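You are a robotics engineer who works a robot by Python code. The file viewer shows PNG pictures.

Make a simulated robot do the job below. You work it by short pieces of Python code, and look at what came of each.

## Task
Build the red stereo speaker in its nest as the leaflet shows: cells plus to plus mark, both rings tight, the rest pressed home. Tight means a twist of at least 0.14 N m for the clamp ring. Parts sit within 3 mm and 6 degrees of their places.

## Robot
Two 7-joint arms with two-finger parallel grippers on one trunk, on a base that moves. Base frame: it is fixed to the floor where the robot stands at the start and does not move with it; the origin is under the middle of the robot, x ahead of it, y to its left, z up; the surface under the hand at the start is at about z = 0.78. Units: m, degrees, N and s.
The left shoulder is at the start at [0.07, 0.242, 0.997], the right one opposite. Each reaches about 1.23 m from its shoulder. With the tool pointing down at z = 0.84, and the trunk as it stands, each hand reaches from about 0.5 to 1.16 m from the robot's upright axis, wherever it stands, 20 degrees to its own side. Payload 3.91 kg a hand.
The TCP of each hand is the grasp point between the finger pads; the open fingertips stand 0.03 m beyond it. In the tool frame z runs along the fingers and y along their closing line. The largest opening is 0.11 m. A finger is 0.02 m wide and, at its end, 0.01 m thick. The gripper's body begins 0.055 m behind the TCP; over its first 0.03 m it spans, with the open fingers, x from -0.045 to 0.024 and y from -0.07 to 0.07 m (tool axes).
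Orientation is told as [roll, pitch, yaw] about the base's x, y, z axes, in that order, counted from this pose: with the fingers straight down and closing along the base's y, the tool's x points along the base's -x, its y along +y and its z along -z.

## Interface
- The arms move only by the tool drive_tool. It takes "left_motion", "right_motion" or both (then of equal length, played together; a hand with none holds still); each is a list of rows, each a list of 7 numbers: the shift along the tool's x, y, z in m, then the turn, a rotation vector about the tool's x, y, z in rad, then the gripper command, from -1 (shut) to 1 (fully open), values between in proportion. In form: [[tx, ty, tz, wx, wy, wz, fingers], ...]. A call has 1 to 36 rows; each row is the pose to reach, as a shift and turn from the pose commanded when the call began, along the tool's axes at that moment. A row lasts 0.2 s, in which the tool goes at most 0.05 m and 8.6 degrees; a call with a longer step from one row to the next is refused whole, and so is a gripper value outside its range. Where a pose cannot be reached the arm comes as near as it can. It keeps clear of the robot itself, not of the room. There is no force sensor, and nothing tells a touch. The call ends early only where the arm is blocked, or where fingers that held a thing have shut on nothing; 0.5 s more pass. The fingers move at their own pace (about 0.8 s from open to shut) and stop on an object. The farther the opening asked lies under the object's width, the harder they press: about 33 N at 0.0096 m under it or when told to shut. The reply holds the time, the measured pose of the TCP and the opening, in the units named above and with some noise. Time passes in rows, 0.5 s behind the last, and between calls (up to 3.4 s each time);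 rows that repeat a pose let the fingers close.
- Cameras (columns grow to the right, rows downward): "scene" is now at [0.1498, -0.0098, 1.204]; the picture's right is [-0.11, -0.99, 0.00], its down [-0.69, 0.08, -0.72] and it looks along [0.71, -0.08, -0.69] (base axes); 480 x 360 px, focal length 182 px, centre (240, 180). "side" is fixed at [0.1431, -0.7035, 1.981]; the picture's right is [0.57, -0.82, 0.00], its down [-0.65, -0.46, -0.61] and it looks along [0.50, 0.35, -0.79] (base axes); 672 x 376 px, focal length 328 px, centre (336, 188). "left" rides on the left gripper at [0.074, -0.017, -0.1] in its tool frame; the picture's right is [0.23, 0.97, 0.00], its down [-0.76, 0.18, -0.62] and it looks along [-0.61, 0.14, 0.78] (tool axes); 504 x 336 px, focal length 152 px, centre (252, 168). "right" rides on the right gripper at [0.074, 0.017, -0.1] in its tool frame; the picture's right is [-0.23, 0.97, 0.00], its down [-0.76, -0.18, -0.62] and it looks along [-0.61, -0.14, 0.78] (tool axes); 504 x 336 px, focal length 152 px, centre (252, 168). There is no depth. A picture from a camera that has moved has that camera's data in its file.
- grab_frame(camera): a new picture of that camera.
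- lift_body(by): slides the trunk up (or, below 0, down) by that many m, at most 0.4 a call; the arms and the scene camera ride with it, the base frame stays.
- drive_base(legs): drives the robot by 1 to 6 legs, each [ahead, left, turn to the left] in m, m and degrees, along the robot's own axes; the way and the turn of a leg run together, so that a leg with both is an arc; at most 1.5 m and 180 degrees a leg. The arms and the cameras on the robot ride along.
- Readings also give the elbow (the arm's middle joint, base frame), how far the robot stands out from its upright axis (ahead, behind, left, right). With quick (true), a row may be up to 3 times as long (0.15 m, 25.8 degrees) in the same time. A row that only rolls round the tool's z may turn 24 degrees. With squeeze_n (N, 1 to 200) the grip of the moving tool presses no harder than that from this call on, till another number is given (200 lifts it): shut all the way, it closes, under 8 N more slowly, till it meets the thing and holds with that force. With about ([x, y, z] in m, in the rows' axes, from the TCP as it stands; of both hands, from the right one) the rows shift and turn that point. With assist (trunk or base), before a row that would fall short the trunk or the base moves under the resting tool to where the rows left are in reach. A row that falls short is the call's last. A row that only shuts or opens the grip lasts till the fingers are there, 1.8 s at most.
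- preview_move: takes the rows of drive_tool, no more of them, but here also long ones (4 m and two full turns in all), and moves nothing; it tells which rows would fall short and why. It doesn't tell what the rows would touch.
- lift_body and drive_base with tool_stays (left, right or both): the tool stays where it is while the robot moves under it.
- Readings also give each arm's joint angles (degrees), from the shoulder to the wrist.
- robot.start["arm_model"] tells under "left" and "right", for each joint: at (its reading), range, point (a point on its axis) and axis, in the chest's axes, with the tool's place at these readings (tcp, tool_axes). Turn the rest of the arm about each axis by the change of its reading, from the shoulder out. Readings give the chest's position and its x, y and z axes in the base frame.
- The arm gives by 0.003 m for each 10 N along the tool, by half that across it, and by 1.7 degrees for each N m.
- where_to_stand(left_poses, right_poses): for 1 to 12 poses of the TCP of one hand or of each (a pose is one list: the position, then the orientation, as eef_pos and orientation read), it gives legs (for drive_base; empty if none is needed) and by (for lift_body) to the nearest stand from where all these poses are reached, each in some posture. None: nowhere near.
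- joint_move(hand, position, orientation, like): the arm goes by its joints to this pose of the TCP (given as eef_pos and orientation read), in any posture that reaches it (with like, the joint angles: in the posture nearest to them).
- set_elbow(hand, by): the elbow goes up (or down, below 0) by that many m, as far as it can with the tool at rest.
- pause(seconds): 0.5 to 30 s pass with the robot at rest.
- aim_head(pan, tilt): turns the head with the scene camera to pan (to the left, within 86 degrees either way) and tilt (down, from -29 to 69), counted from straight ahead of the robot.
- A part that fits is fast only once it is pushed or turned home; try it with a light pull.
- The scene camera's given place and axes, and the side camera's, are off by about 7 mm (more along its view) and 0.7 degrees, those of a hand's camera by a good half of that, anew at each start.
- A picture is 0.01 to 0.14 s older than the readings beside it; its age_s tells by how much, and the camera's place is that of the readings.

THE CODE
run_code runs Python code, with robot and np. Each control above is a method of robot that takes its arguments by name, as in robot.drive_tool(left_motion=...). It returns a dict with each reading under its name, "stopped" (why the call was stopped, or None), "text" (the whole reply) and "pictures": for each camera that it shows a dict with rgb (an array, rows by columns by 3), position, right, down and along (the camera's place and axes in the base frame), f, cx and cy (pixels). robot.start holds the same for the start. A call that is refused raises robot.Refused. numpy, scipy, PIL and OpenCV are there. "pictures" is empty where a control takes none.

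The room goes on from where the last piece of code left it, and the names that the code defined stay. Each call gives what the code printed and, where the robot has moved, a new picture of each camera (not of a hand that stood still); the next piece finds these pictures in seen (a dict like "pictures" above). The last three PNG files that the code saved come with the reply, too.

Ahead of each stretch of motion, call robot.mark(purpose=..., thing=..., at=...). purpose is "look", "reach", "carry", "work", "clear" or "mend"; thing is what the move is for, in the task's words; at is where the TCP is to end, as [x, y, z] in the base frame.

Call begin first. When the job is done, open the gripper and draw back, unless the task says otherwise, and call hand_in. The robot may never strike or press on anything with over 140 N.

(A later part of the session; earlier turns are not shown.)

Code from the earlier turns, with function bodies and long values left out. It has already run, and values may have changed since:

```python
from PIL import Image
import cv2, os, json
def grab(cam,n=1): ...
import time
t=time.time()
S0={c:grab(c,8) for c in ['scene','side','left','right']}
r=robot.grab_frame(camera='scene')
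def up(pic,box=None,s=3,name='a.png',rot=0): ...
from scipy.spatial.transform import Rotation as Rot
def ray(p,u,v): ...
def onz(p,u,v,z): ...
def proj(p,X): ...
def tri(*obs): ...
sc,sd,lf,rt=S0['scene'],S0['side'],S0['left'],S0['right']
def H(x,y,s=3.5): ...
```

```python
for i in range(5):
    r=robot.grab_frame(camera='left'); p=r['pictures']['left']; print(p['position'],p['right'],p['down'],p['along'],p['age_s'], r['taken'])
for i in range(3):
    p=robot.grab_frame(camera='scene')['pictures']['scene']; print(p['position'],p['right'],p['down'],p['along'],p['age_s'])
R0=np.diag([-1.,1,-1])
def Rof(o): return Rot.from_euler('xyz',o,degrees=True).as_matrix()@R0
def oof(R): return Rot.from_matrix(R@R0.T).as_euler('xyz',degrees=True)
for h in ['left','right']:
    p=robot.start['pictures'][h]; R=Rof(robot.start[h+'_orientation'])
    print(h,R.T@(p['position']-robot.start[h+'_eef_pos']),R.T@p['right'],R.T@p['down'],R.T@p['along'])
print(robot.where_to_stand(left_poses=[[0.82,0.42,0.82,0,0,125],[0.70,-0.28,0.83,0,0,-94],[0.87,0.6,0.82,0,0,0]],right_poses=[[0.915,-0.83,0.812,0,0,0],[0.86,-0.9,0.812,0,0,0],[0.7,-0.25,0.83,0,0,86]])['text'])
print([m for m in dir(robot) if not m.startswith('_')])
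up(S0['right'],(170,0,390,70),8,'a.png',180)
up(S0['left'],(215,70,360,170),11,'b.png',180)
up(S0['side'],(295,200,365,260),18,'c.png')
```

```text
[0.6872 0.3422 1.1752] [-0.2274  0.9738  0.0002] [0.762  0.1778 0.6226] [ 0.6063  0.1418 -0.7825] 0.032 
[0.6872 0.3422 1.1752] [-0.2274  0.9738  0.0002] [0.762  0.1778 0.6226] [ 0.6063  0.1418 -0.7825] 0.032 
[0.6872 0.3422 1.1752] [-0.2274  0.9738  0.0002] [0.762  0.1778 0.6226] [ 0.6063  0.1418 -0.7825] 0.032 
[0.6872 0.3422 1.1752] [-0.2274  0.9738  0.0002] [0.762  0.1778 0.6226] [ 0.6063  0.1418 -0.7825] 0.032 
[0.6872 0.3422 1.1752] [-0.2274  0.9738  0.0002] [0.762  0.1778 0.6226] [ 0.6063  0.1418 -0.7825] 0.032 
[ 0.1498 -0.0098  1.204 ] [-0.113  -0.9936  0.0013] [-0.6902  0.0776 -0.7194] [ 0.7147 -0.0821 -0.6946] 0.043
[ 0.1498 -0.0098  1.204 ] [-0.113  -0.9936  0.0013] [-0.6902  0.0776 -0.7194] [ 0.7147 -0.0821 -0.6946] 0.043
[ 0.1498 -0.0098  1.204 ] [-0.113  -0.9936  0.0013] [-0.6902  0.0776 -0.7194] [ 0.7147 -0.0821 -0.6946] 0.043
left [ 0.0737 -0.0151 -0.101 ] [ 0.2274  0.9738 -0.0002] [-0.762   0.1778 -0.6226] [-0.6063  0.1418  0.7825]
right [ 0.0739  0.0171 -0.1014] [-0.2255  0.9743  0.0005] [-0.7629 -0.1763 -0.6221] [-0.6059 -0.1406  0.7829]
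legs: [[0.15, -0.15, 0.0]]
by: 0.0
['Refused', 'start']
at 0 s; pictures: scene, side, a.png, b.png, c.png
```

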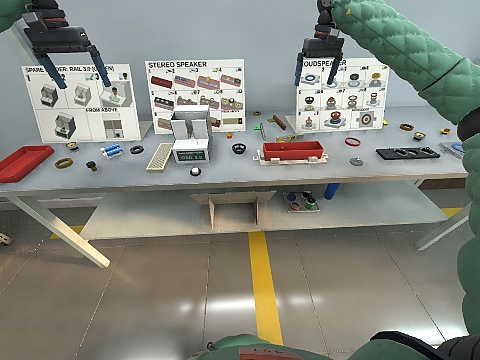

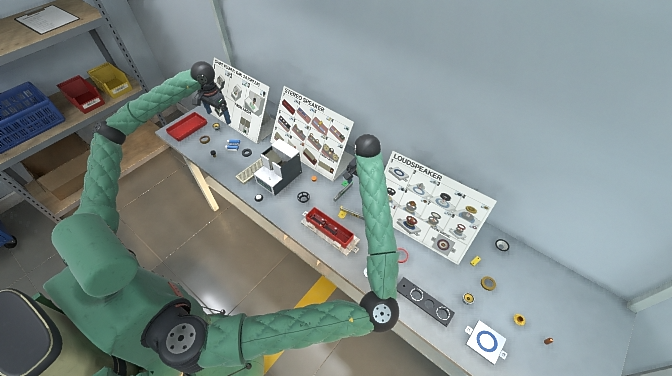

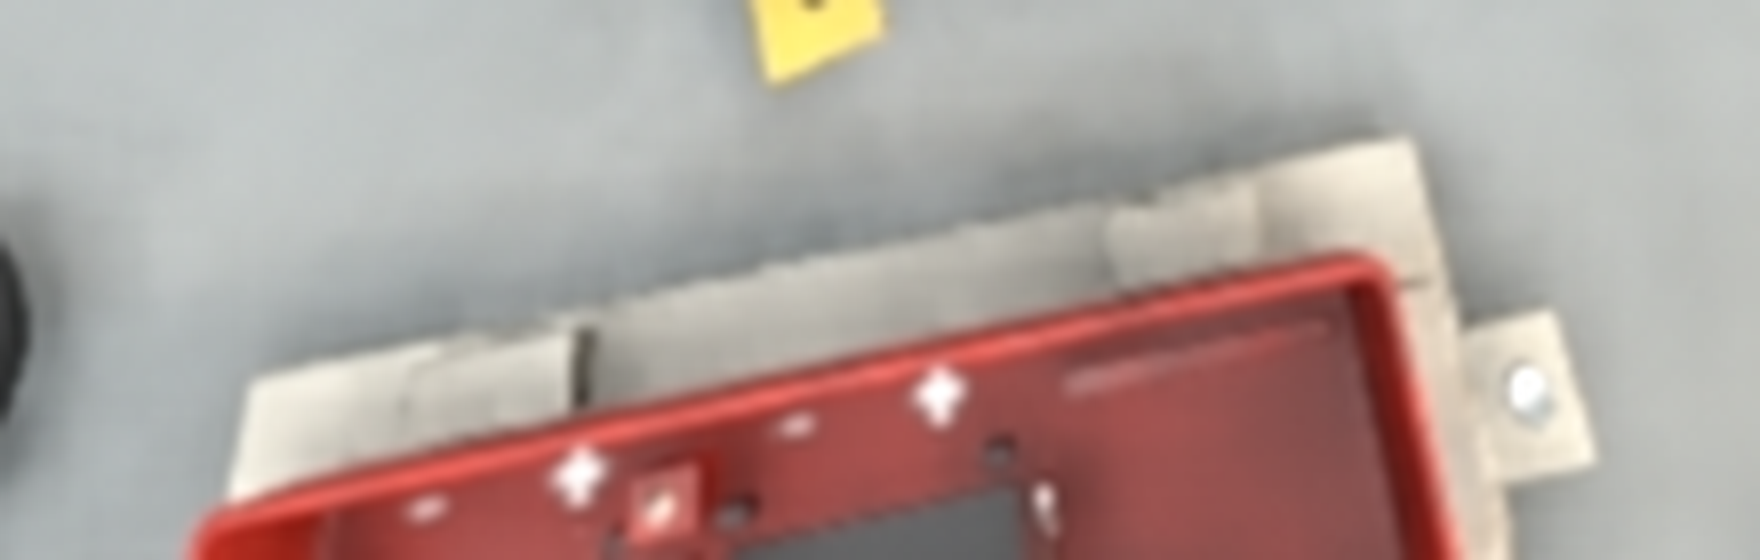

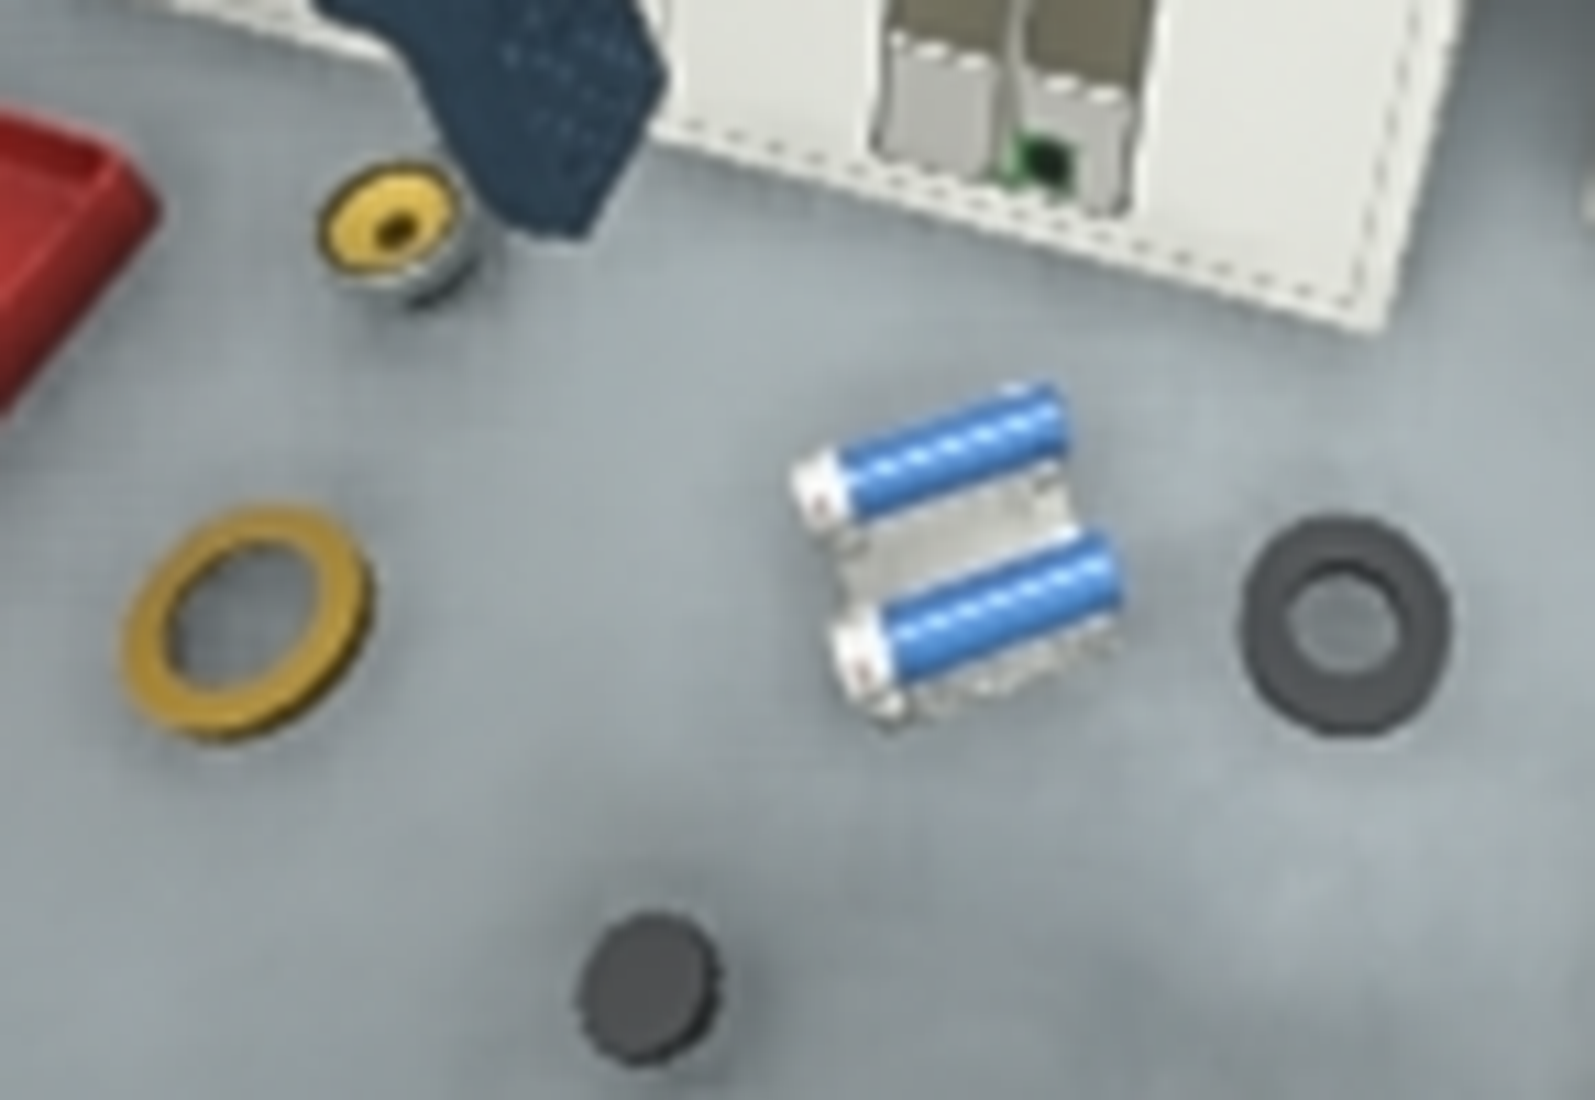

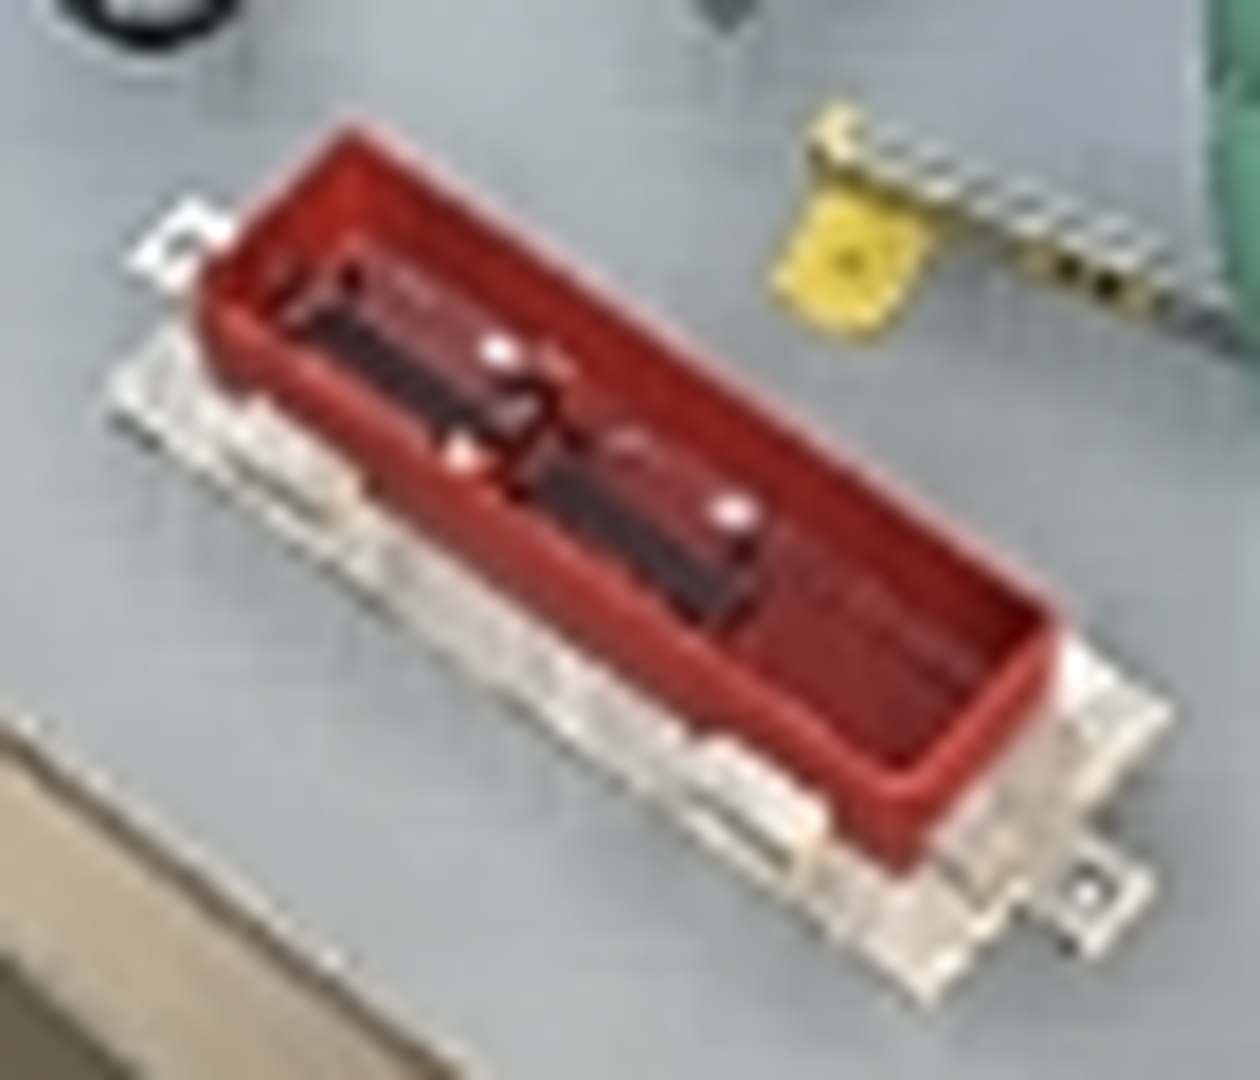

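```python
robot.mark(purpose='reach',thing='stand in front of the nest, within reach of all speaker parts',at=[0.761,0.358,1.074])
r=robot.drive_base(legs=[[0.10,-0.25,0]],tool_stays='both')
print(r['text'])
for k,p in r['pictures'].items(): print(k,p['position'],p['right'],p['down'],p['along'])
```

```text
time_s: 5.8
left_eef_pos: [0.7602, 0.3632, 1.0738]
left_orientation: [-0.1, 0.0, 0.0]
left_width: 0.11
left_joint angles: [104.8, 75.9, -77.3, 98.2, -82.2, 115.9, -155.5]
left_elbow: [0.3291, 0.5091, 1.0477]
right_eef_pos: [0.813, -0.3473, 1.0362]
right_orientation: [-0.2, 0.0, 0.0]
right_width: 0.1099
right_joint angles: [91.0, 34.9, -64.8, 105.4, -82.2, 114.4, -107.7]
right_elbow: [0.6324, -0.7721, 1.0199]
trunk travel left (down, up): [-0.441, 0.499]
robot x, y, heading: [0.1015, -0.2479, -0.2]
stands out: [0.772, 0.27, 0.841, 0.613]
chest position: [0.1069, -0.2426, 0.9956]
chest axes: [[1.0, -0.0007, -0.0088], [0.0007, 1.0, -0.003], [0.0088, 0.003, 1.0]]
head pan, tilt: [-6.5, 43.4]
at 6 s; pictures: scene, right, left, side
```

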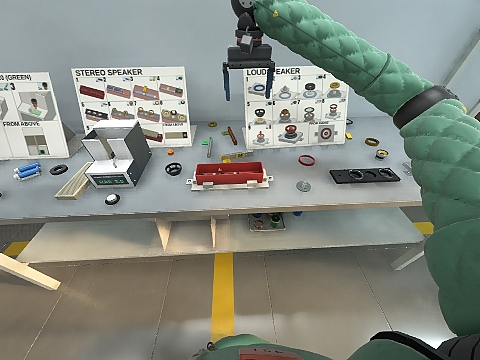

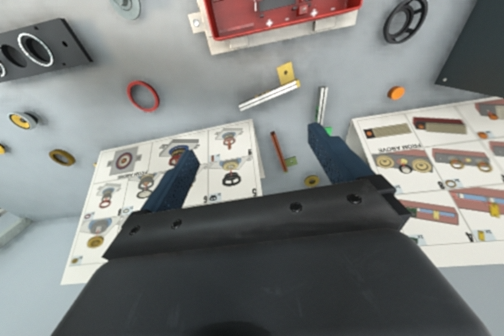

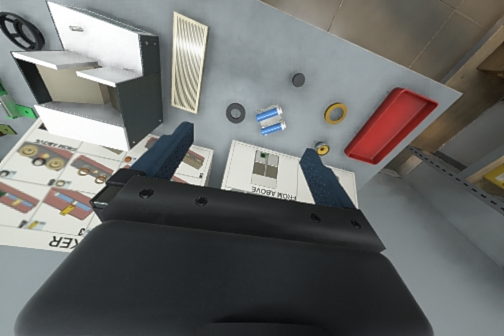

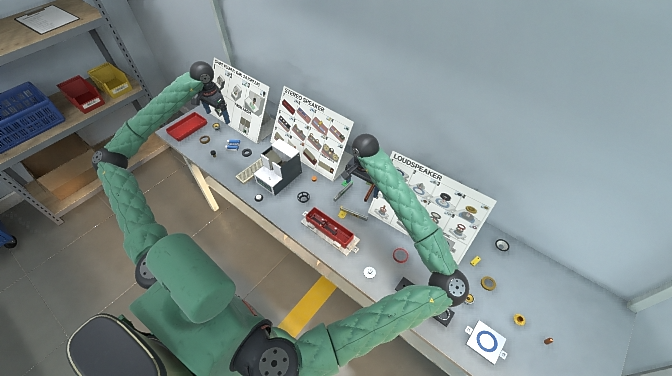

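```python
S1={c:grab(c,4) for c in ['scene','side','left','right']}
LAST=r
az=np.arctan2(0.2274,0.9738); el=np.arctan2(0.6226,0.7825)
def mount(h):
    s=1 if h=='left' else -1
    rr=np.array([s*np.sin(az),np.cos(az),0]); a=np.array([-np.cos(az)*np.sin(el),s*np.sin(az)*np.sin(el),np.cos(el)]); d=np.cross(a,rr)
    return np.array([0.076*np.cos(az),-s*0.076*np.sin(az),-0.1]),np.stack([rr,d,a],1)
def camR(p):
    M=np.stack([p['right'],p['down'],p['along']],1); U,_,V=np.linalg.svd(M); return U@V
def toolpose(p,h):
    t,M=mount(h); R=camR(p)@M.T; return np.array(p['position'])-R@t,R
for S,rd in [(S0,robot.start),(S1,r)]:
  for h in ['left','right']:
    t,R=toolpose(S[h],h); print(h,t,oof(R),rd[h+'_eef_pos'],rd[h+'_orientation'])
for h in ['left','right']: print(toolpose(seen[h],h)[0])
AM=robot.start['arm_model']
def fk(h,q,rd=None):
    rd=rd or LAST
    m=AM[h]; R=np.eye(3); t=np.zeros(3); pts=[]
    for i in range(7):
        p=np.array(m['point'][i]); a=np.array(m['axis'][i]); a=a/np.linalg.norm(a)
        pts.append(R@p+t)
        Q=Rot.from_rotvec(a*np.radians(q[i]-m['at'][i])).as_matrix()
        t=t+R@(p-Q@p); R=R@Q
    C=np.array(rd['chest axes']).T; c=np.array(rd['chest position'])
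    return C@(R@np.array(m['tcp'])+t)+c, C@R@np.array(m['tool_axes']).T, np.array(pts)@C.T+c
for h in ['left','right']:
    t,R,pts=fk(h,r[h+'_joint angles']); print(t,oof(R),pts[3])
up(S1['scene'],(0,50,480,220),4,'a.png')
up(S1['scene'],(65,60,200,155),11,'b.png')
```

```text
left [0.7612 0.3595 1.0752] [0.013  0.0011 0.0007] [0.7609, 0.3573, 1.0742] [0.0, 0.0, 0.0]
right [ 0.8145 -0.3538  1.0376] [-0.1178  0.0471  0.1117] [0.8144, -0.3538, 1.0362] [-0.1, 0.0, 0.0]
left [0.7601 0.3647 1.0734] [-0.0321  0.0711  0.0406] [0.7602, 0.3632, 1.0738] [-0.1, 0.0, 0.0]
right [ 0.8134 -0.348   1.0374] [-0.0687  0.0304 -0.0072] [0.813, -0.3473, 1.0362] [-0.2, 0.0, 0.0]
[0.7601 0.3647 1.0734]
[ 0.8134 -0.348   1.0374]
[0.7485 0.3636 1.0805] [-0.0307 -0.3975 -0.0047] [0.3269 0.5155 1.0449]
[ 0.8018 -0.3474  1.0434] [-0.1304 -0.4285 -0.0237] [ 0.6291 -0.7674  1.0223]
at 6 s; pictures: a.png, b.png
```

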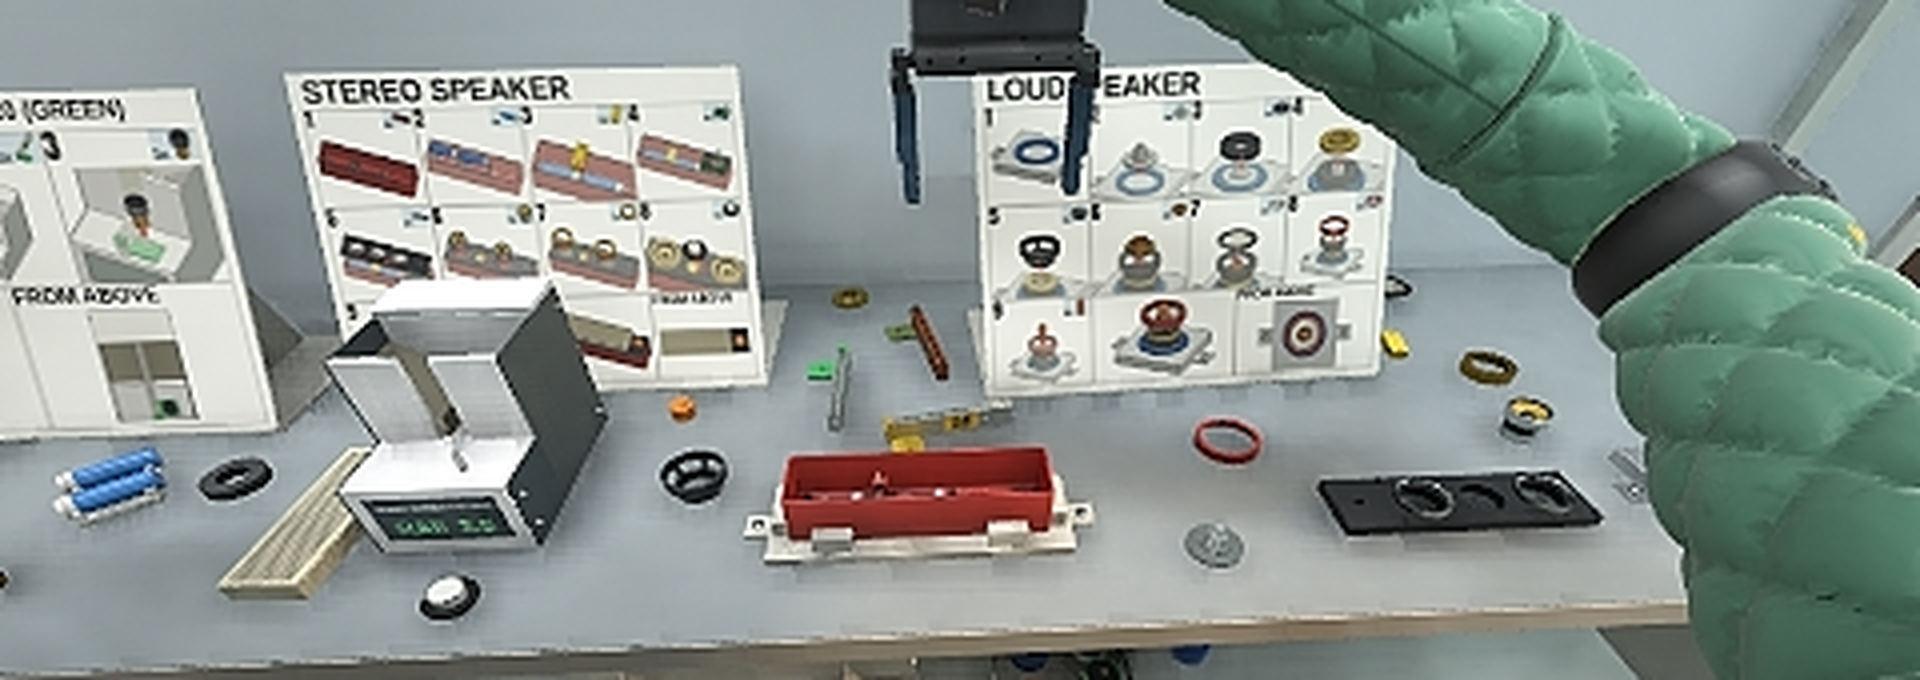

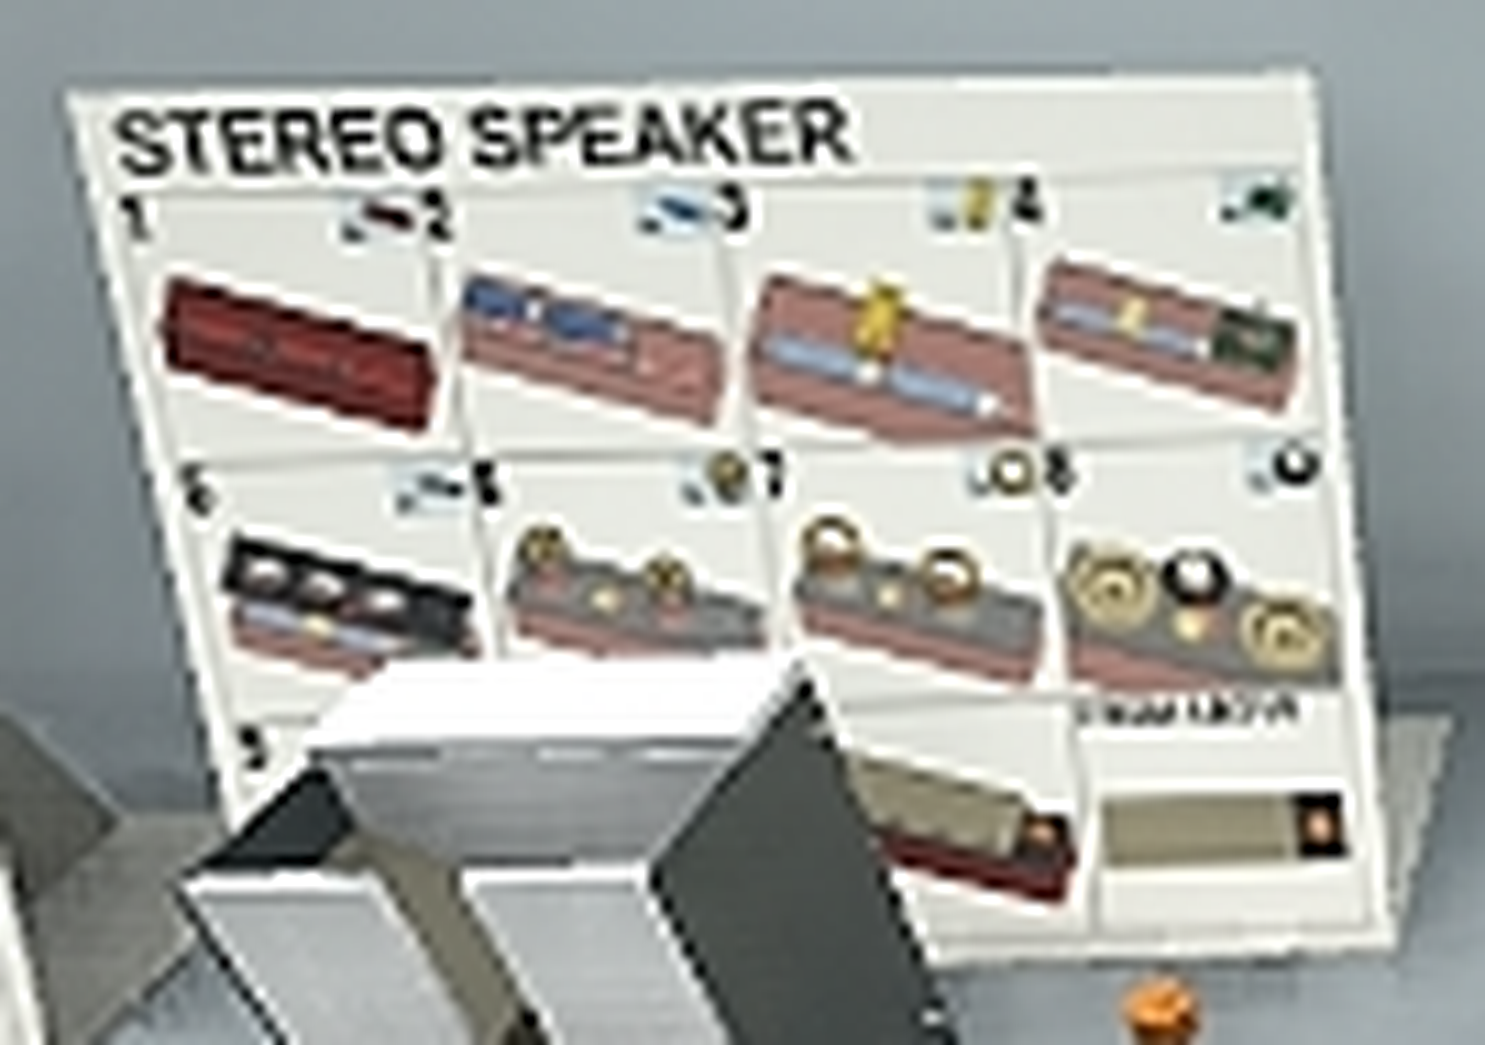

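```python
from scipy.interpolate import PchipInterpolator
CMD={}
for h in ['left','right']:
    t,R=toolpose(S1[h],h); CMD[h]=dict(p=t.copy(),R=Rof([0,0,0]),yaw=0.0,rp=np.zeros(2),w=0.11)
def gcmd(w): return float(np.clip(w/0.11*2-1,-1,1))
def Rfrom(yaw,rp=(0,0)):
    # rp: small lean as rotation vector about base x,y (deg), applied after yaw
    return Rot.from_rotvec(np.radians([rp[0],rp[1],0])).as_matrix()@Rof([0,0,yaw])
def plan(h,wps,v=0.04,wv=8.0,n=None,smooth=True):
    """wps: list of dicts p,yaw,rp,w (missing: as before), optional v (m/row on the way to it). returns states (N,7)"""
    c=CMD[h]; st=[np.r_[c['p'],c['yaw'],c['rp'],c['w']]]; T=[0]
    for w in wps:
        s=st[-1].copy()
        if 'p' in w: s[:3]=w['p']
        if 'd' in w: s[:3]+=w['d']
        if 'z' in w: s[2]=w['z']
        if 'yaw' in w: s[3]=w['yaw']
        if 'rp' in w: s[4:6]=w['rp']
        if 'w' in w: s[6]=w['w']
        d=s-st[-1]
        T.append(T[-1]+max(np.linalg.norm(d[:3])/w.get('v',v),np.linalg.norm(d[3:6])/w.get('wv',wv),w.get('t',0.6))); st.append(s)
    st=np.array(st);T=np.array(T)
    if smooth and len(T)>2: f=PchipInterpolator(T,st)
    else: f=lambda t: np.stack([np.interp(t,T,st[:,k]) for k in range(7)],1)
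    N=n or max(1,int(np.ceil(T[-1]*1.15)))
    while True:
        u=np.arange(1,N+1)/N; a=min(0.3,2.0/N); k=1/(1-a)
        e=np.where(u<a,k*u*u/(2*a),np.where(u>1-a,1-k*(1-u)**2/(2*a),k*(u-a/2)))
        X=f(np.clip(e,0,1)*T[-1]); D=np.diff(np.vstack([st[0],X]),axis=0)
        if n or (np.linalg.norm(D[:,:3],axis=1).max()<max(0.049,v) and np.linalg.norm(D[:,3:6],axis=1).max()<max(8.5,wv*1.06)): return X
        N+=1
def torows(h,X):
    c=CMD[h]; rows=[]
    for s in X:
        R=Rfrom(s[3],s[4:6])
        rv=Rot.from_matrix(c['R'].T@R).as_rotvec()
        if rows:
            prev=np.array(rows[-1][3:6]); nr=np.linalg.norm(rv)
            if nr>1e-6:
                alt=rv*(1-2*np.pi/nr)
                if np.linalg.norm(alt-prev)<np.linalg.norm(rv-prev): rv=alt
        rows.append([float(x) for x in np.r_[c['R'].T@(s[:3]-c['p']),rv,gcmd(s[6])]])
    return rows
LOG=[]
def hand_now(h):
    p=robot.grab_frame(camera=h)['pictures'][h]; return toolpose(p,h)
def report(h,r):
    p=r['pictures'].get(h) or robot.grab_frame(camera=h)['pictures'][h]
    t,R=toolpose(p,h); c=CMD[h]
    e=np.degrees(Rot.from_matrix(R@c['R'].T).as_rotvec())
    print(h,'tcp',t,'err mm',np.round((t-c['p'])*1000,1),'read err',np.round((np.array(r[h+'_eef_pos'])-c['p'])*1000,1),'rot err',np.round(e,2),'yaw',round(c['yaw'],1),'w',r[h+'_width'],'\n   q',r[h+'_joint angles'],'elbow',r[h+'_elbow'],'t',r['time_s'])
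    return t,R
def go(left=None,right=None,preview=False,v=0.04,wv=8.0,smooth=True,**kw):
    global LAST
    W={h:w for h,w in (('left',left),('right',right)) if w is not None}
    X={h:plan(h,w,v,wv,smooth=smooth) for h,w in W.items()}
    N=max(len(x) for x in X.values())
    X={h:(X[h] if len(X[h])==N else plan(h,W[h],v,wv,N,smooth)) for h in W}
    a={h+'_motion':torows(h,X[h]) for h in W}
    if preview:
        r=robot.preview_move(**a); print(N,'rows:',r['text']); return X
    r=robot.drive_tool(**a,**kw); LAST=r
    if r['stopped']: print('STOPPED',r['stopped'],'\n',r['text'])
    for h in W:
        s=X[h][-1]; CMD[h]=dict(p=s[:3].copy(),R=Rfrom(s[3],s[4:6]),yaw=float(s[3]),rp=s[4:6].copy(),w=float(s[6]))
        report(h,r)
    LOG.append((X,{k:v_ for k,v_ in r.items() if k!='pictures'}))
    return r
X=go(left=[dict(p=[0.80,0.40,0.88],yaw=125,w=0.04)],right=[dict(p=[0.73,-0.275,0.88],yaw=-4)],preview=True)
```

```text
18 rows: every row is in reach
at 6 s; pictures: scene, side
```

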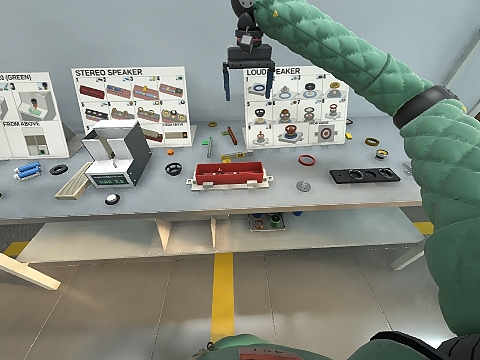

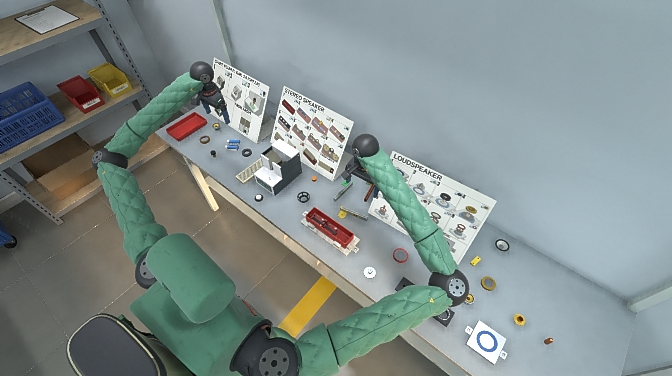

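```python
robot.mark(purpose='look',thing='cell bay of the red speaker housing',at=[0.75,-0.275,0.875])
r=robot.lift_body(by=0.12,tool_stays='both'); print(r['text'])
def resync(h):
    t,R=hand_now(h); c=CMD[h]; o=oof(R); y=c['yaw']+((o[2]-c['yaw']+180)%360-180)
    print('resync',h,t,o,'was',c['p'])
    CMD[h]=dict(p=t,R=R,yaw=y,rp=np.degrees(Rot.from_matrix(R@Rof([0,0,y]).T).as_rotvec())[:2],w=c['w'])
resync('left');resync('right')
r=go(right=[dict(p=[0.75,-0.275,0.875],yaw=9)])
R1=grab('right',6)
up(R1,(100,0,404,150),6,'a.png',180)
```

```text
time_s: 8.4
left_eef_pos: [0.76, 0.3631, 1.0736]
left_orientation: [-0.1, 0.0, -0.1]
left_width: 0.11
left_joint angles: [98.5, 80.2, -82.7, 103.7, -85.0, 104.6, -155.9]
left_elbow: [0.2938, 0.5253, 1.1404]
right_eef_pos: [0.812, -0.3481, 1.0348]
right_orientation: [-0.2, 0.0, 0.0]
right_width: 0.1099
right_joint angles: [83.2, 37.4, -68.6, 109.9, -89.6, 107.8, -108.5]
right_elbow: [0.6146, -0.7871, 1.0789]
trunk travel left (down, up): [-0.561, 0.379]
robot x, y, heading: [0.1014, -0.2478, -0.2]
stands out: [0.771, 0.27, 0.852, 0.631]
chest position: [0.1082, -0.2412, 1.1147]
chest axes: [[1.0, -0.0006, -0.0085], [0.0006, 1.0, -0.0028], [0.0085, 0.0028, 1.0]]
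head pan, tilt: [-6.5, 43.4]
resync left [0.7599 0.3646 1.0731] [-0.0134  0.0647  0.0182] was [0.7601 0.3647 1.0734]
resync right [ 0.8125 -0.3475  1.0376] [ 0.0077  0.0425 -0.0823] was [ 0.8134 -0.348   1.0374]
right tcp [ 0.7504 -0.2773  0.8745] err mm [ 0.4 -2.3 -0.5] read err [ 0.6 -2.5 -0.4] rot err [ 0.11  0.16 -0.04] yaw 9.0 w 0.1099 
   q [79.5, 34.8, -83.1, 116.6, -97.6, 94.2, -108.1] elbow [0.6274, -0.7674, 1.0329] t 10.5
at 11 s; pictures: scene, right, side, a.png
```

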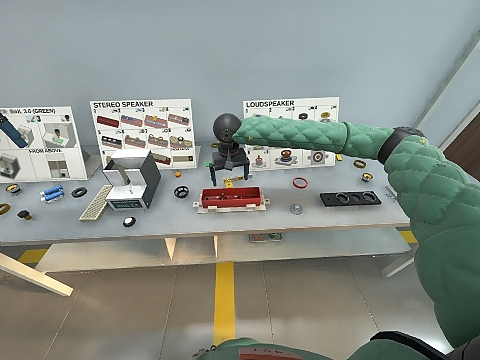

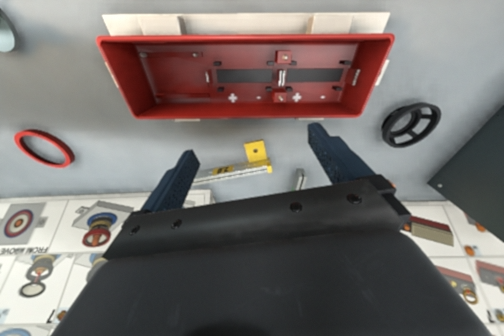

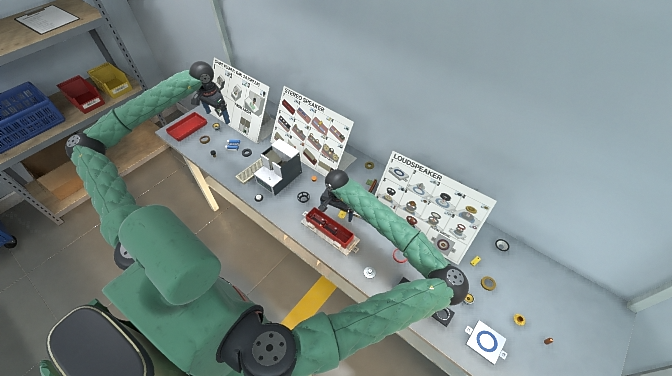

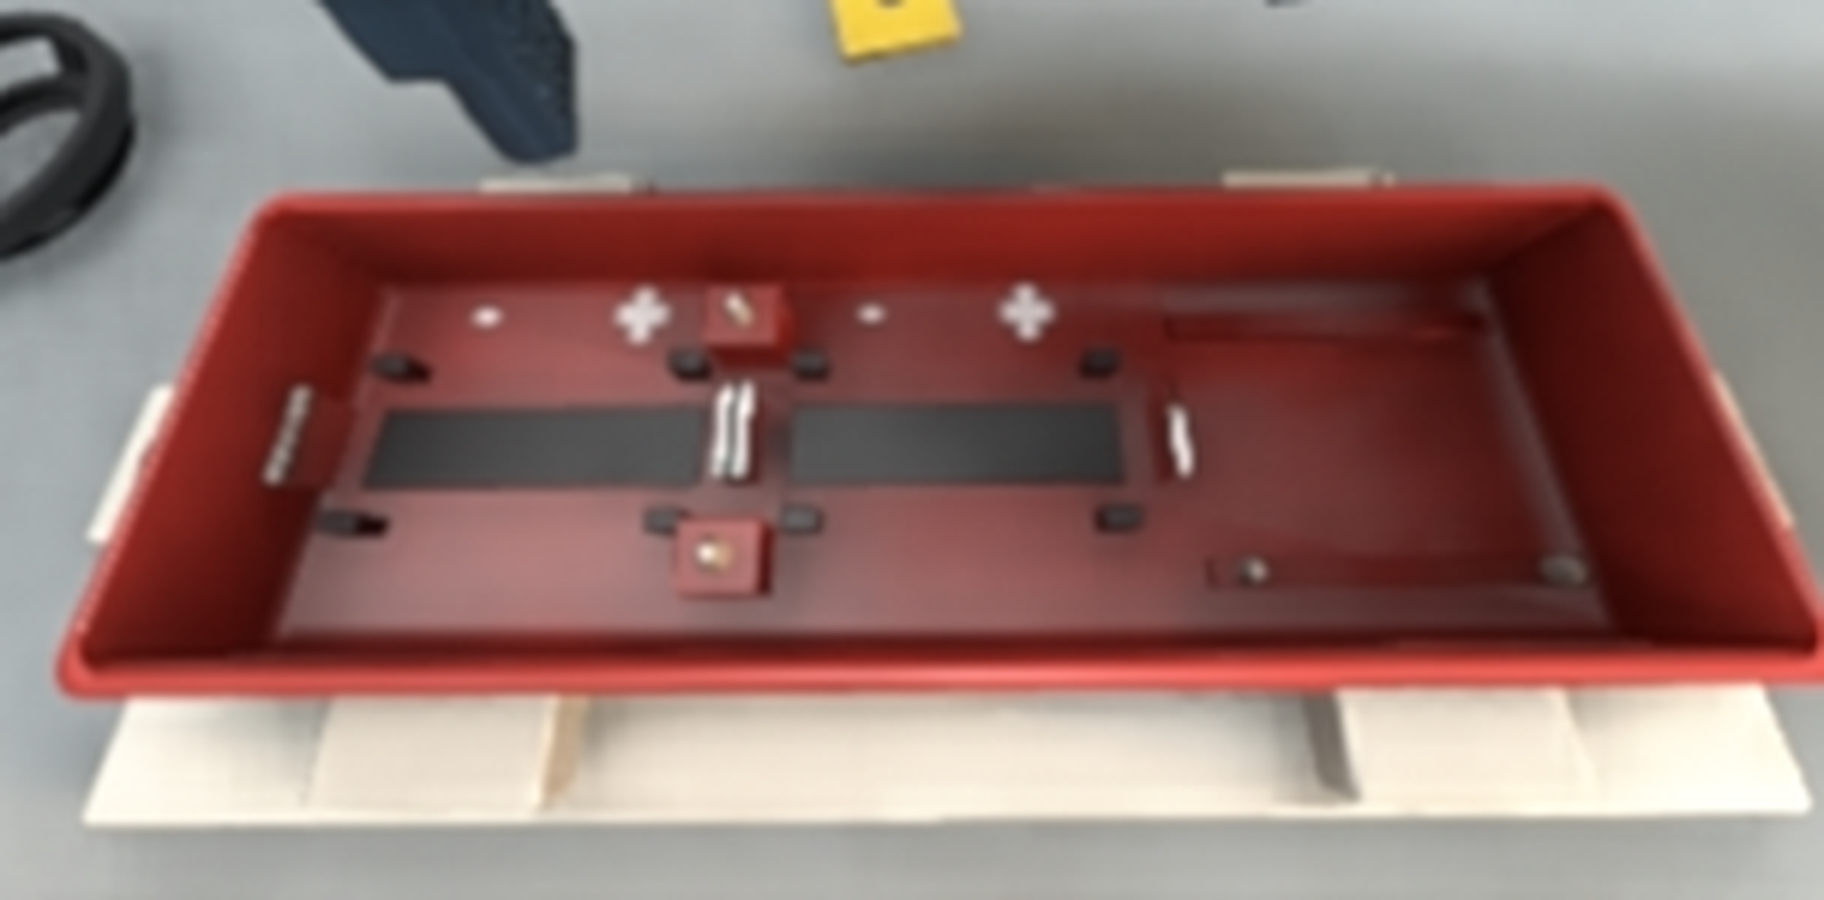

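```python
for p in [r['pictures']['right'],R1,seen['right'],grab('right')]:
    t,R=toolpose(p,'right'); print(t,oof(R),p['age_s'])
print(r['right_eef_pos'],r['right_orientation'])
print(hand_now('left')[0], r['left_eef_pos'])
S2={c:grab(c,4) for c in ['scene','side']}
from PIL import ImageDraw
def view(p,box,s,name=None,pts=None,lines=None,grid=10,gain=1.0,gamma=1.0):
    a=p.get('rgbf',p['rgb']).astype(np.float32)
    x0,y0,x1,y1=box
    M=np.array([[1/s,0,x0+0.5/s-0.5],[0,1/s,y0+0.5/s-0.5]])
    o=cv2.warpAffine(a,M,(int((x1-x0)*s),int((y1-y0)*s)),flags=cv2.INTER_LANCZOS4|cv2.WARP_INVERSE_MAP)
    o=255*np.clip(o*gain/255,0,1)**gamma
    im=Image.fromarray(o.astype(np.uint8)); d=ImageDraw.Draw(im)
    if grid:
        for x in range(-(-int(x0)//grid)*grid,int(x1),grid):
            d.line([((x-x0)*s,0),((x-x0)*s,8)],fill=(255,255,0)); d.text(((x-x0)*s+2,8),str(x),fill=(255,255,0))
        for y in range(-(-int(y0)//grid)*grid,int(y1),grid):
            d.line([(0,(y-y0)*s),(8,(y-y0)*s)],fill=(255,255,0)); d.text((10,(y-y0)*s-5),str(y),fill=(255,255,0))
    cols=[(0,255,0),(0,255,255),(255,0,255),(255,255,0)]
    if pts is not None:
        for q in np.atleast_2d(pts):
            u=proj(p,q) if len(q)==3 else q; x,y=(u[0]-x0)*s,(u[1]-y0)*s
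            d.line([(x-5,y),(x+5,y)],fill=cols[0]); d.line([(x,y-5),(x,y+5)],fill=cols[0])
    for L in (lines or []):
        c=cols[0]
        if isinstance(L,tuple): L,c=L[0],cols[L[1]]
        u=(proj(p,L)-[x0,y0])*s; d.line([tuple(q) for q in u],fill=c)
    if name: im.save(name)
    return im
view(R1,(90,10,250,130),11,'a.png',gamma=0.75); view(R1,(240,10,400,130),11,'b.png',gamma=0.75); view(S1['right'],(180,0,420,110),8,'c.png',gamma=0.8)
```

```text
Traceback (most recent call last):
  File "code10", line 2, in <module>
    for p in [r['pictures']['right'],R1,seen['right'],grab('right')]:
              ~~~~~~~~~~~~~^^^^^^^^^
KeyError: 'right'
at 11 s; pictures: none, as the robot has not moved
```

```python
for p in [R1,grab('right')]:
    t,R=toolpose(p,'right'); print(t,oof(R),p['age_s'])
print(r['right_eef_pos'],r['right_orientation'])
print(hand_now('left')[0], r['left_eef_pos'])
S2={c:grab(c,4) for c in ['scene','side']}
R1b=grab('right',6)
from PIL import ImageDraw
def view(p,box,s,name=None,pts=None,lines=None,grid=10,gain=1.0,gamma=1.0):
    a=p.get('rgbf',p['rgb']).astype(np.float32)
    x0,y0,x1,y1=box
    M=np.array([[1/s,0,x0+0.5/s-0.5],[0,1/s,y0+0.5/s-0.5]])
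    o=cv2.warpAffine(a,M,(int((x1-x0)*s),int((y1-y0)*s)),flags=cv2.INTER_LANCZOS4|cv2.WARP_INVERSE_MAP)
    o=255*np.clip(o*gain/255,0,1)**gamma
    im=Image.fromarray(o.astype(np.uint8)); d=ImageDraw.Draw(im)
    if grid:
        for x in range(-(-int(x0)//grid)*grid,int(x1),grid):
            d.line([((x-x0)*s,0),((x-x0)*s,8)],fill=(255,255,0)); d.text(((x-x0)*s+2,8),str(x),fill=(255,255,0))
        for y in range(-(-int(y0)//grid)*grid,int(y1),grid):
            d.line([(0,(y-y0)*s),(8,(y-y0)*s)],fill=(255,255,0)); d.text((10,(y-y0)*s-5),str(y),fill=(255,255,0))
    cols=[(0,255,0),(0,255,255),(255,0,255),(255,255,0)]
    if pts is not None:
        for q in np.atleast_2d(pts):
            u=proj(p,q) if len(q)==3 else q; x,y=(u[0]-x0)*s,(u[1]-y0)*s
            d.line([(x-5,y),(x+5,y)],fill=cols[0]); d.line([(x,y-5),(x,y+5)],fill=cols[0])
    for L in (lines or []):
        c=cols[0]
        if isinstance(L,tuple): L,c=L[0],cols[L[1]]
        u=(proj(p,L)-[x0,y0])*s; d.line([tuple(q) for q in u],fill=c)
    if name: im.save(name)
    return im
print(np.abs(R1b['rgbf']-R1['rgbf']).mean(), cv2.phaseCorrelate(R1['rgbf'][:130,:,1].astype(np.float64),R1b['rgbf'][:130,:,1].astype(np.float64)))
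view(R1b,(90,10,250,130),11,'a.png',gamma=0.75); view(R1b,(240,10,400,130),11,'b.png',gamma=0.75); view(S1['right'],(180,0,420,110),8,'c.png',gamma=0.8)
```

```text
[ 0.7504 -0.2773  0.8745] [0.1518 0.1808 8.9589] 0.026
[ 0.7504 -0.2773  0.8745] [0.1518 0.1808 8.9589] 0.026
[0.7506, -0.2775, 0.8746] [0.2, 0.2, 8.9]
[0.7599 0.3645 1.0736] [0.76, 0.3631, 1.074]
2.8817732 ((0.0007690369352246762, 0.4982190799636754), 0.992793934662601)
at 11 s; pictures: a.png, b.png, c.png
```

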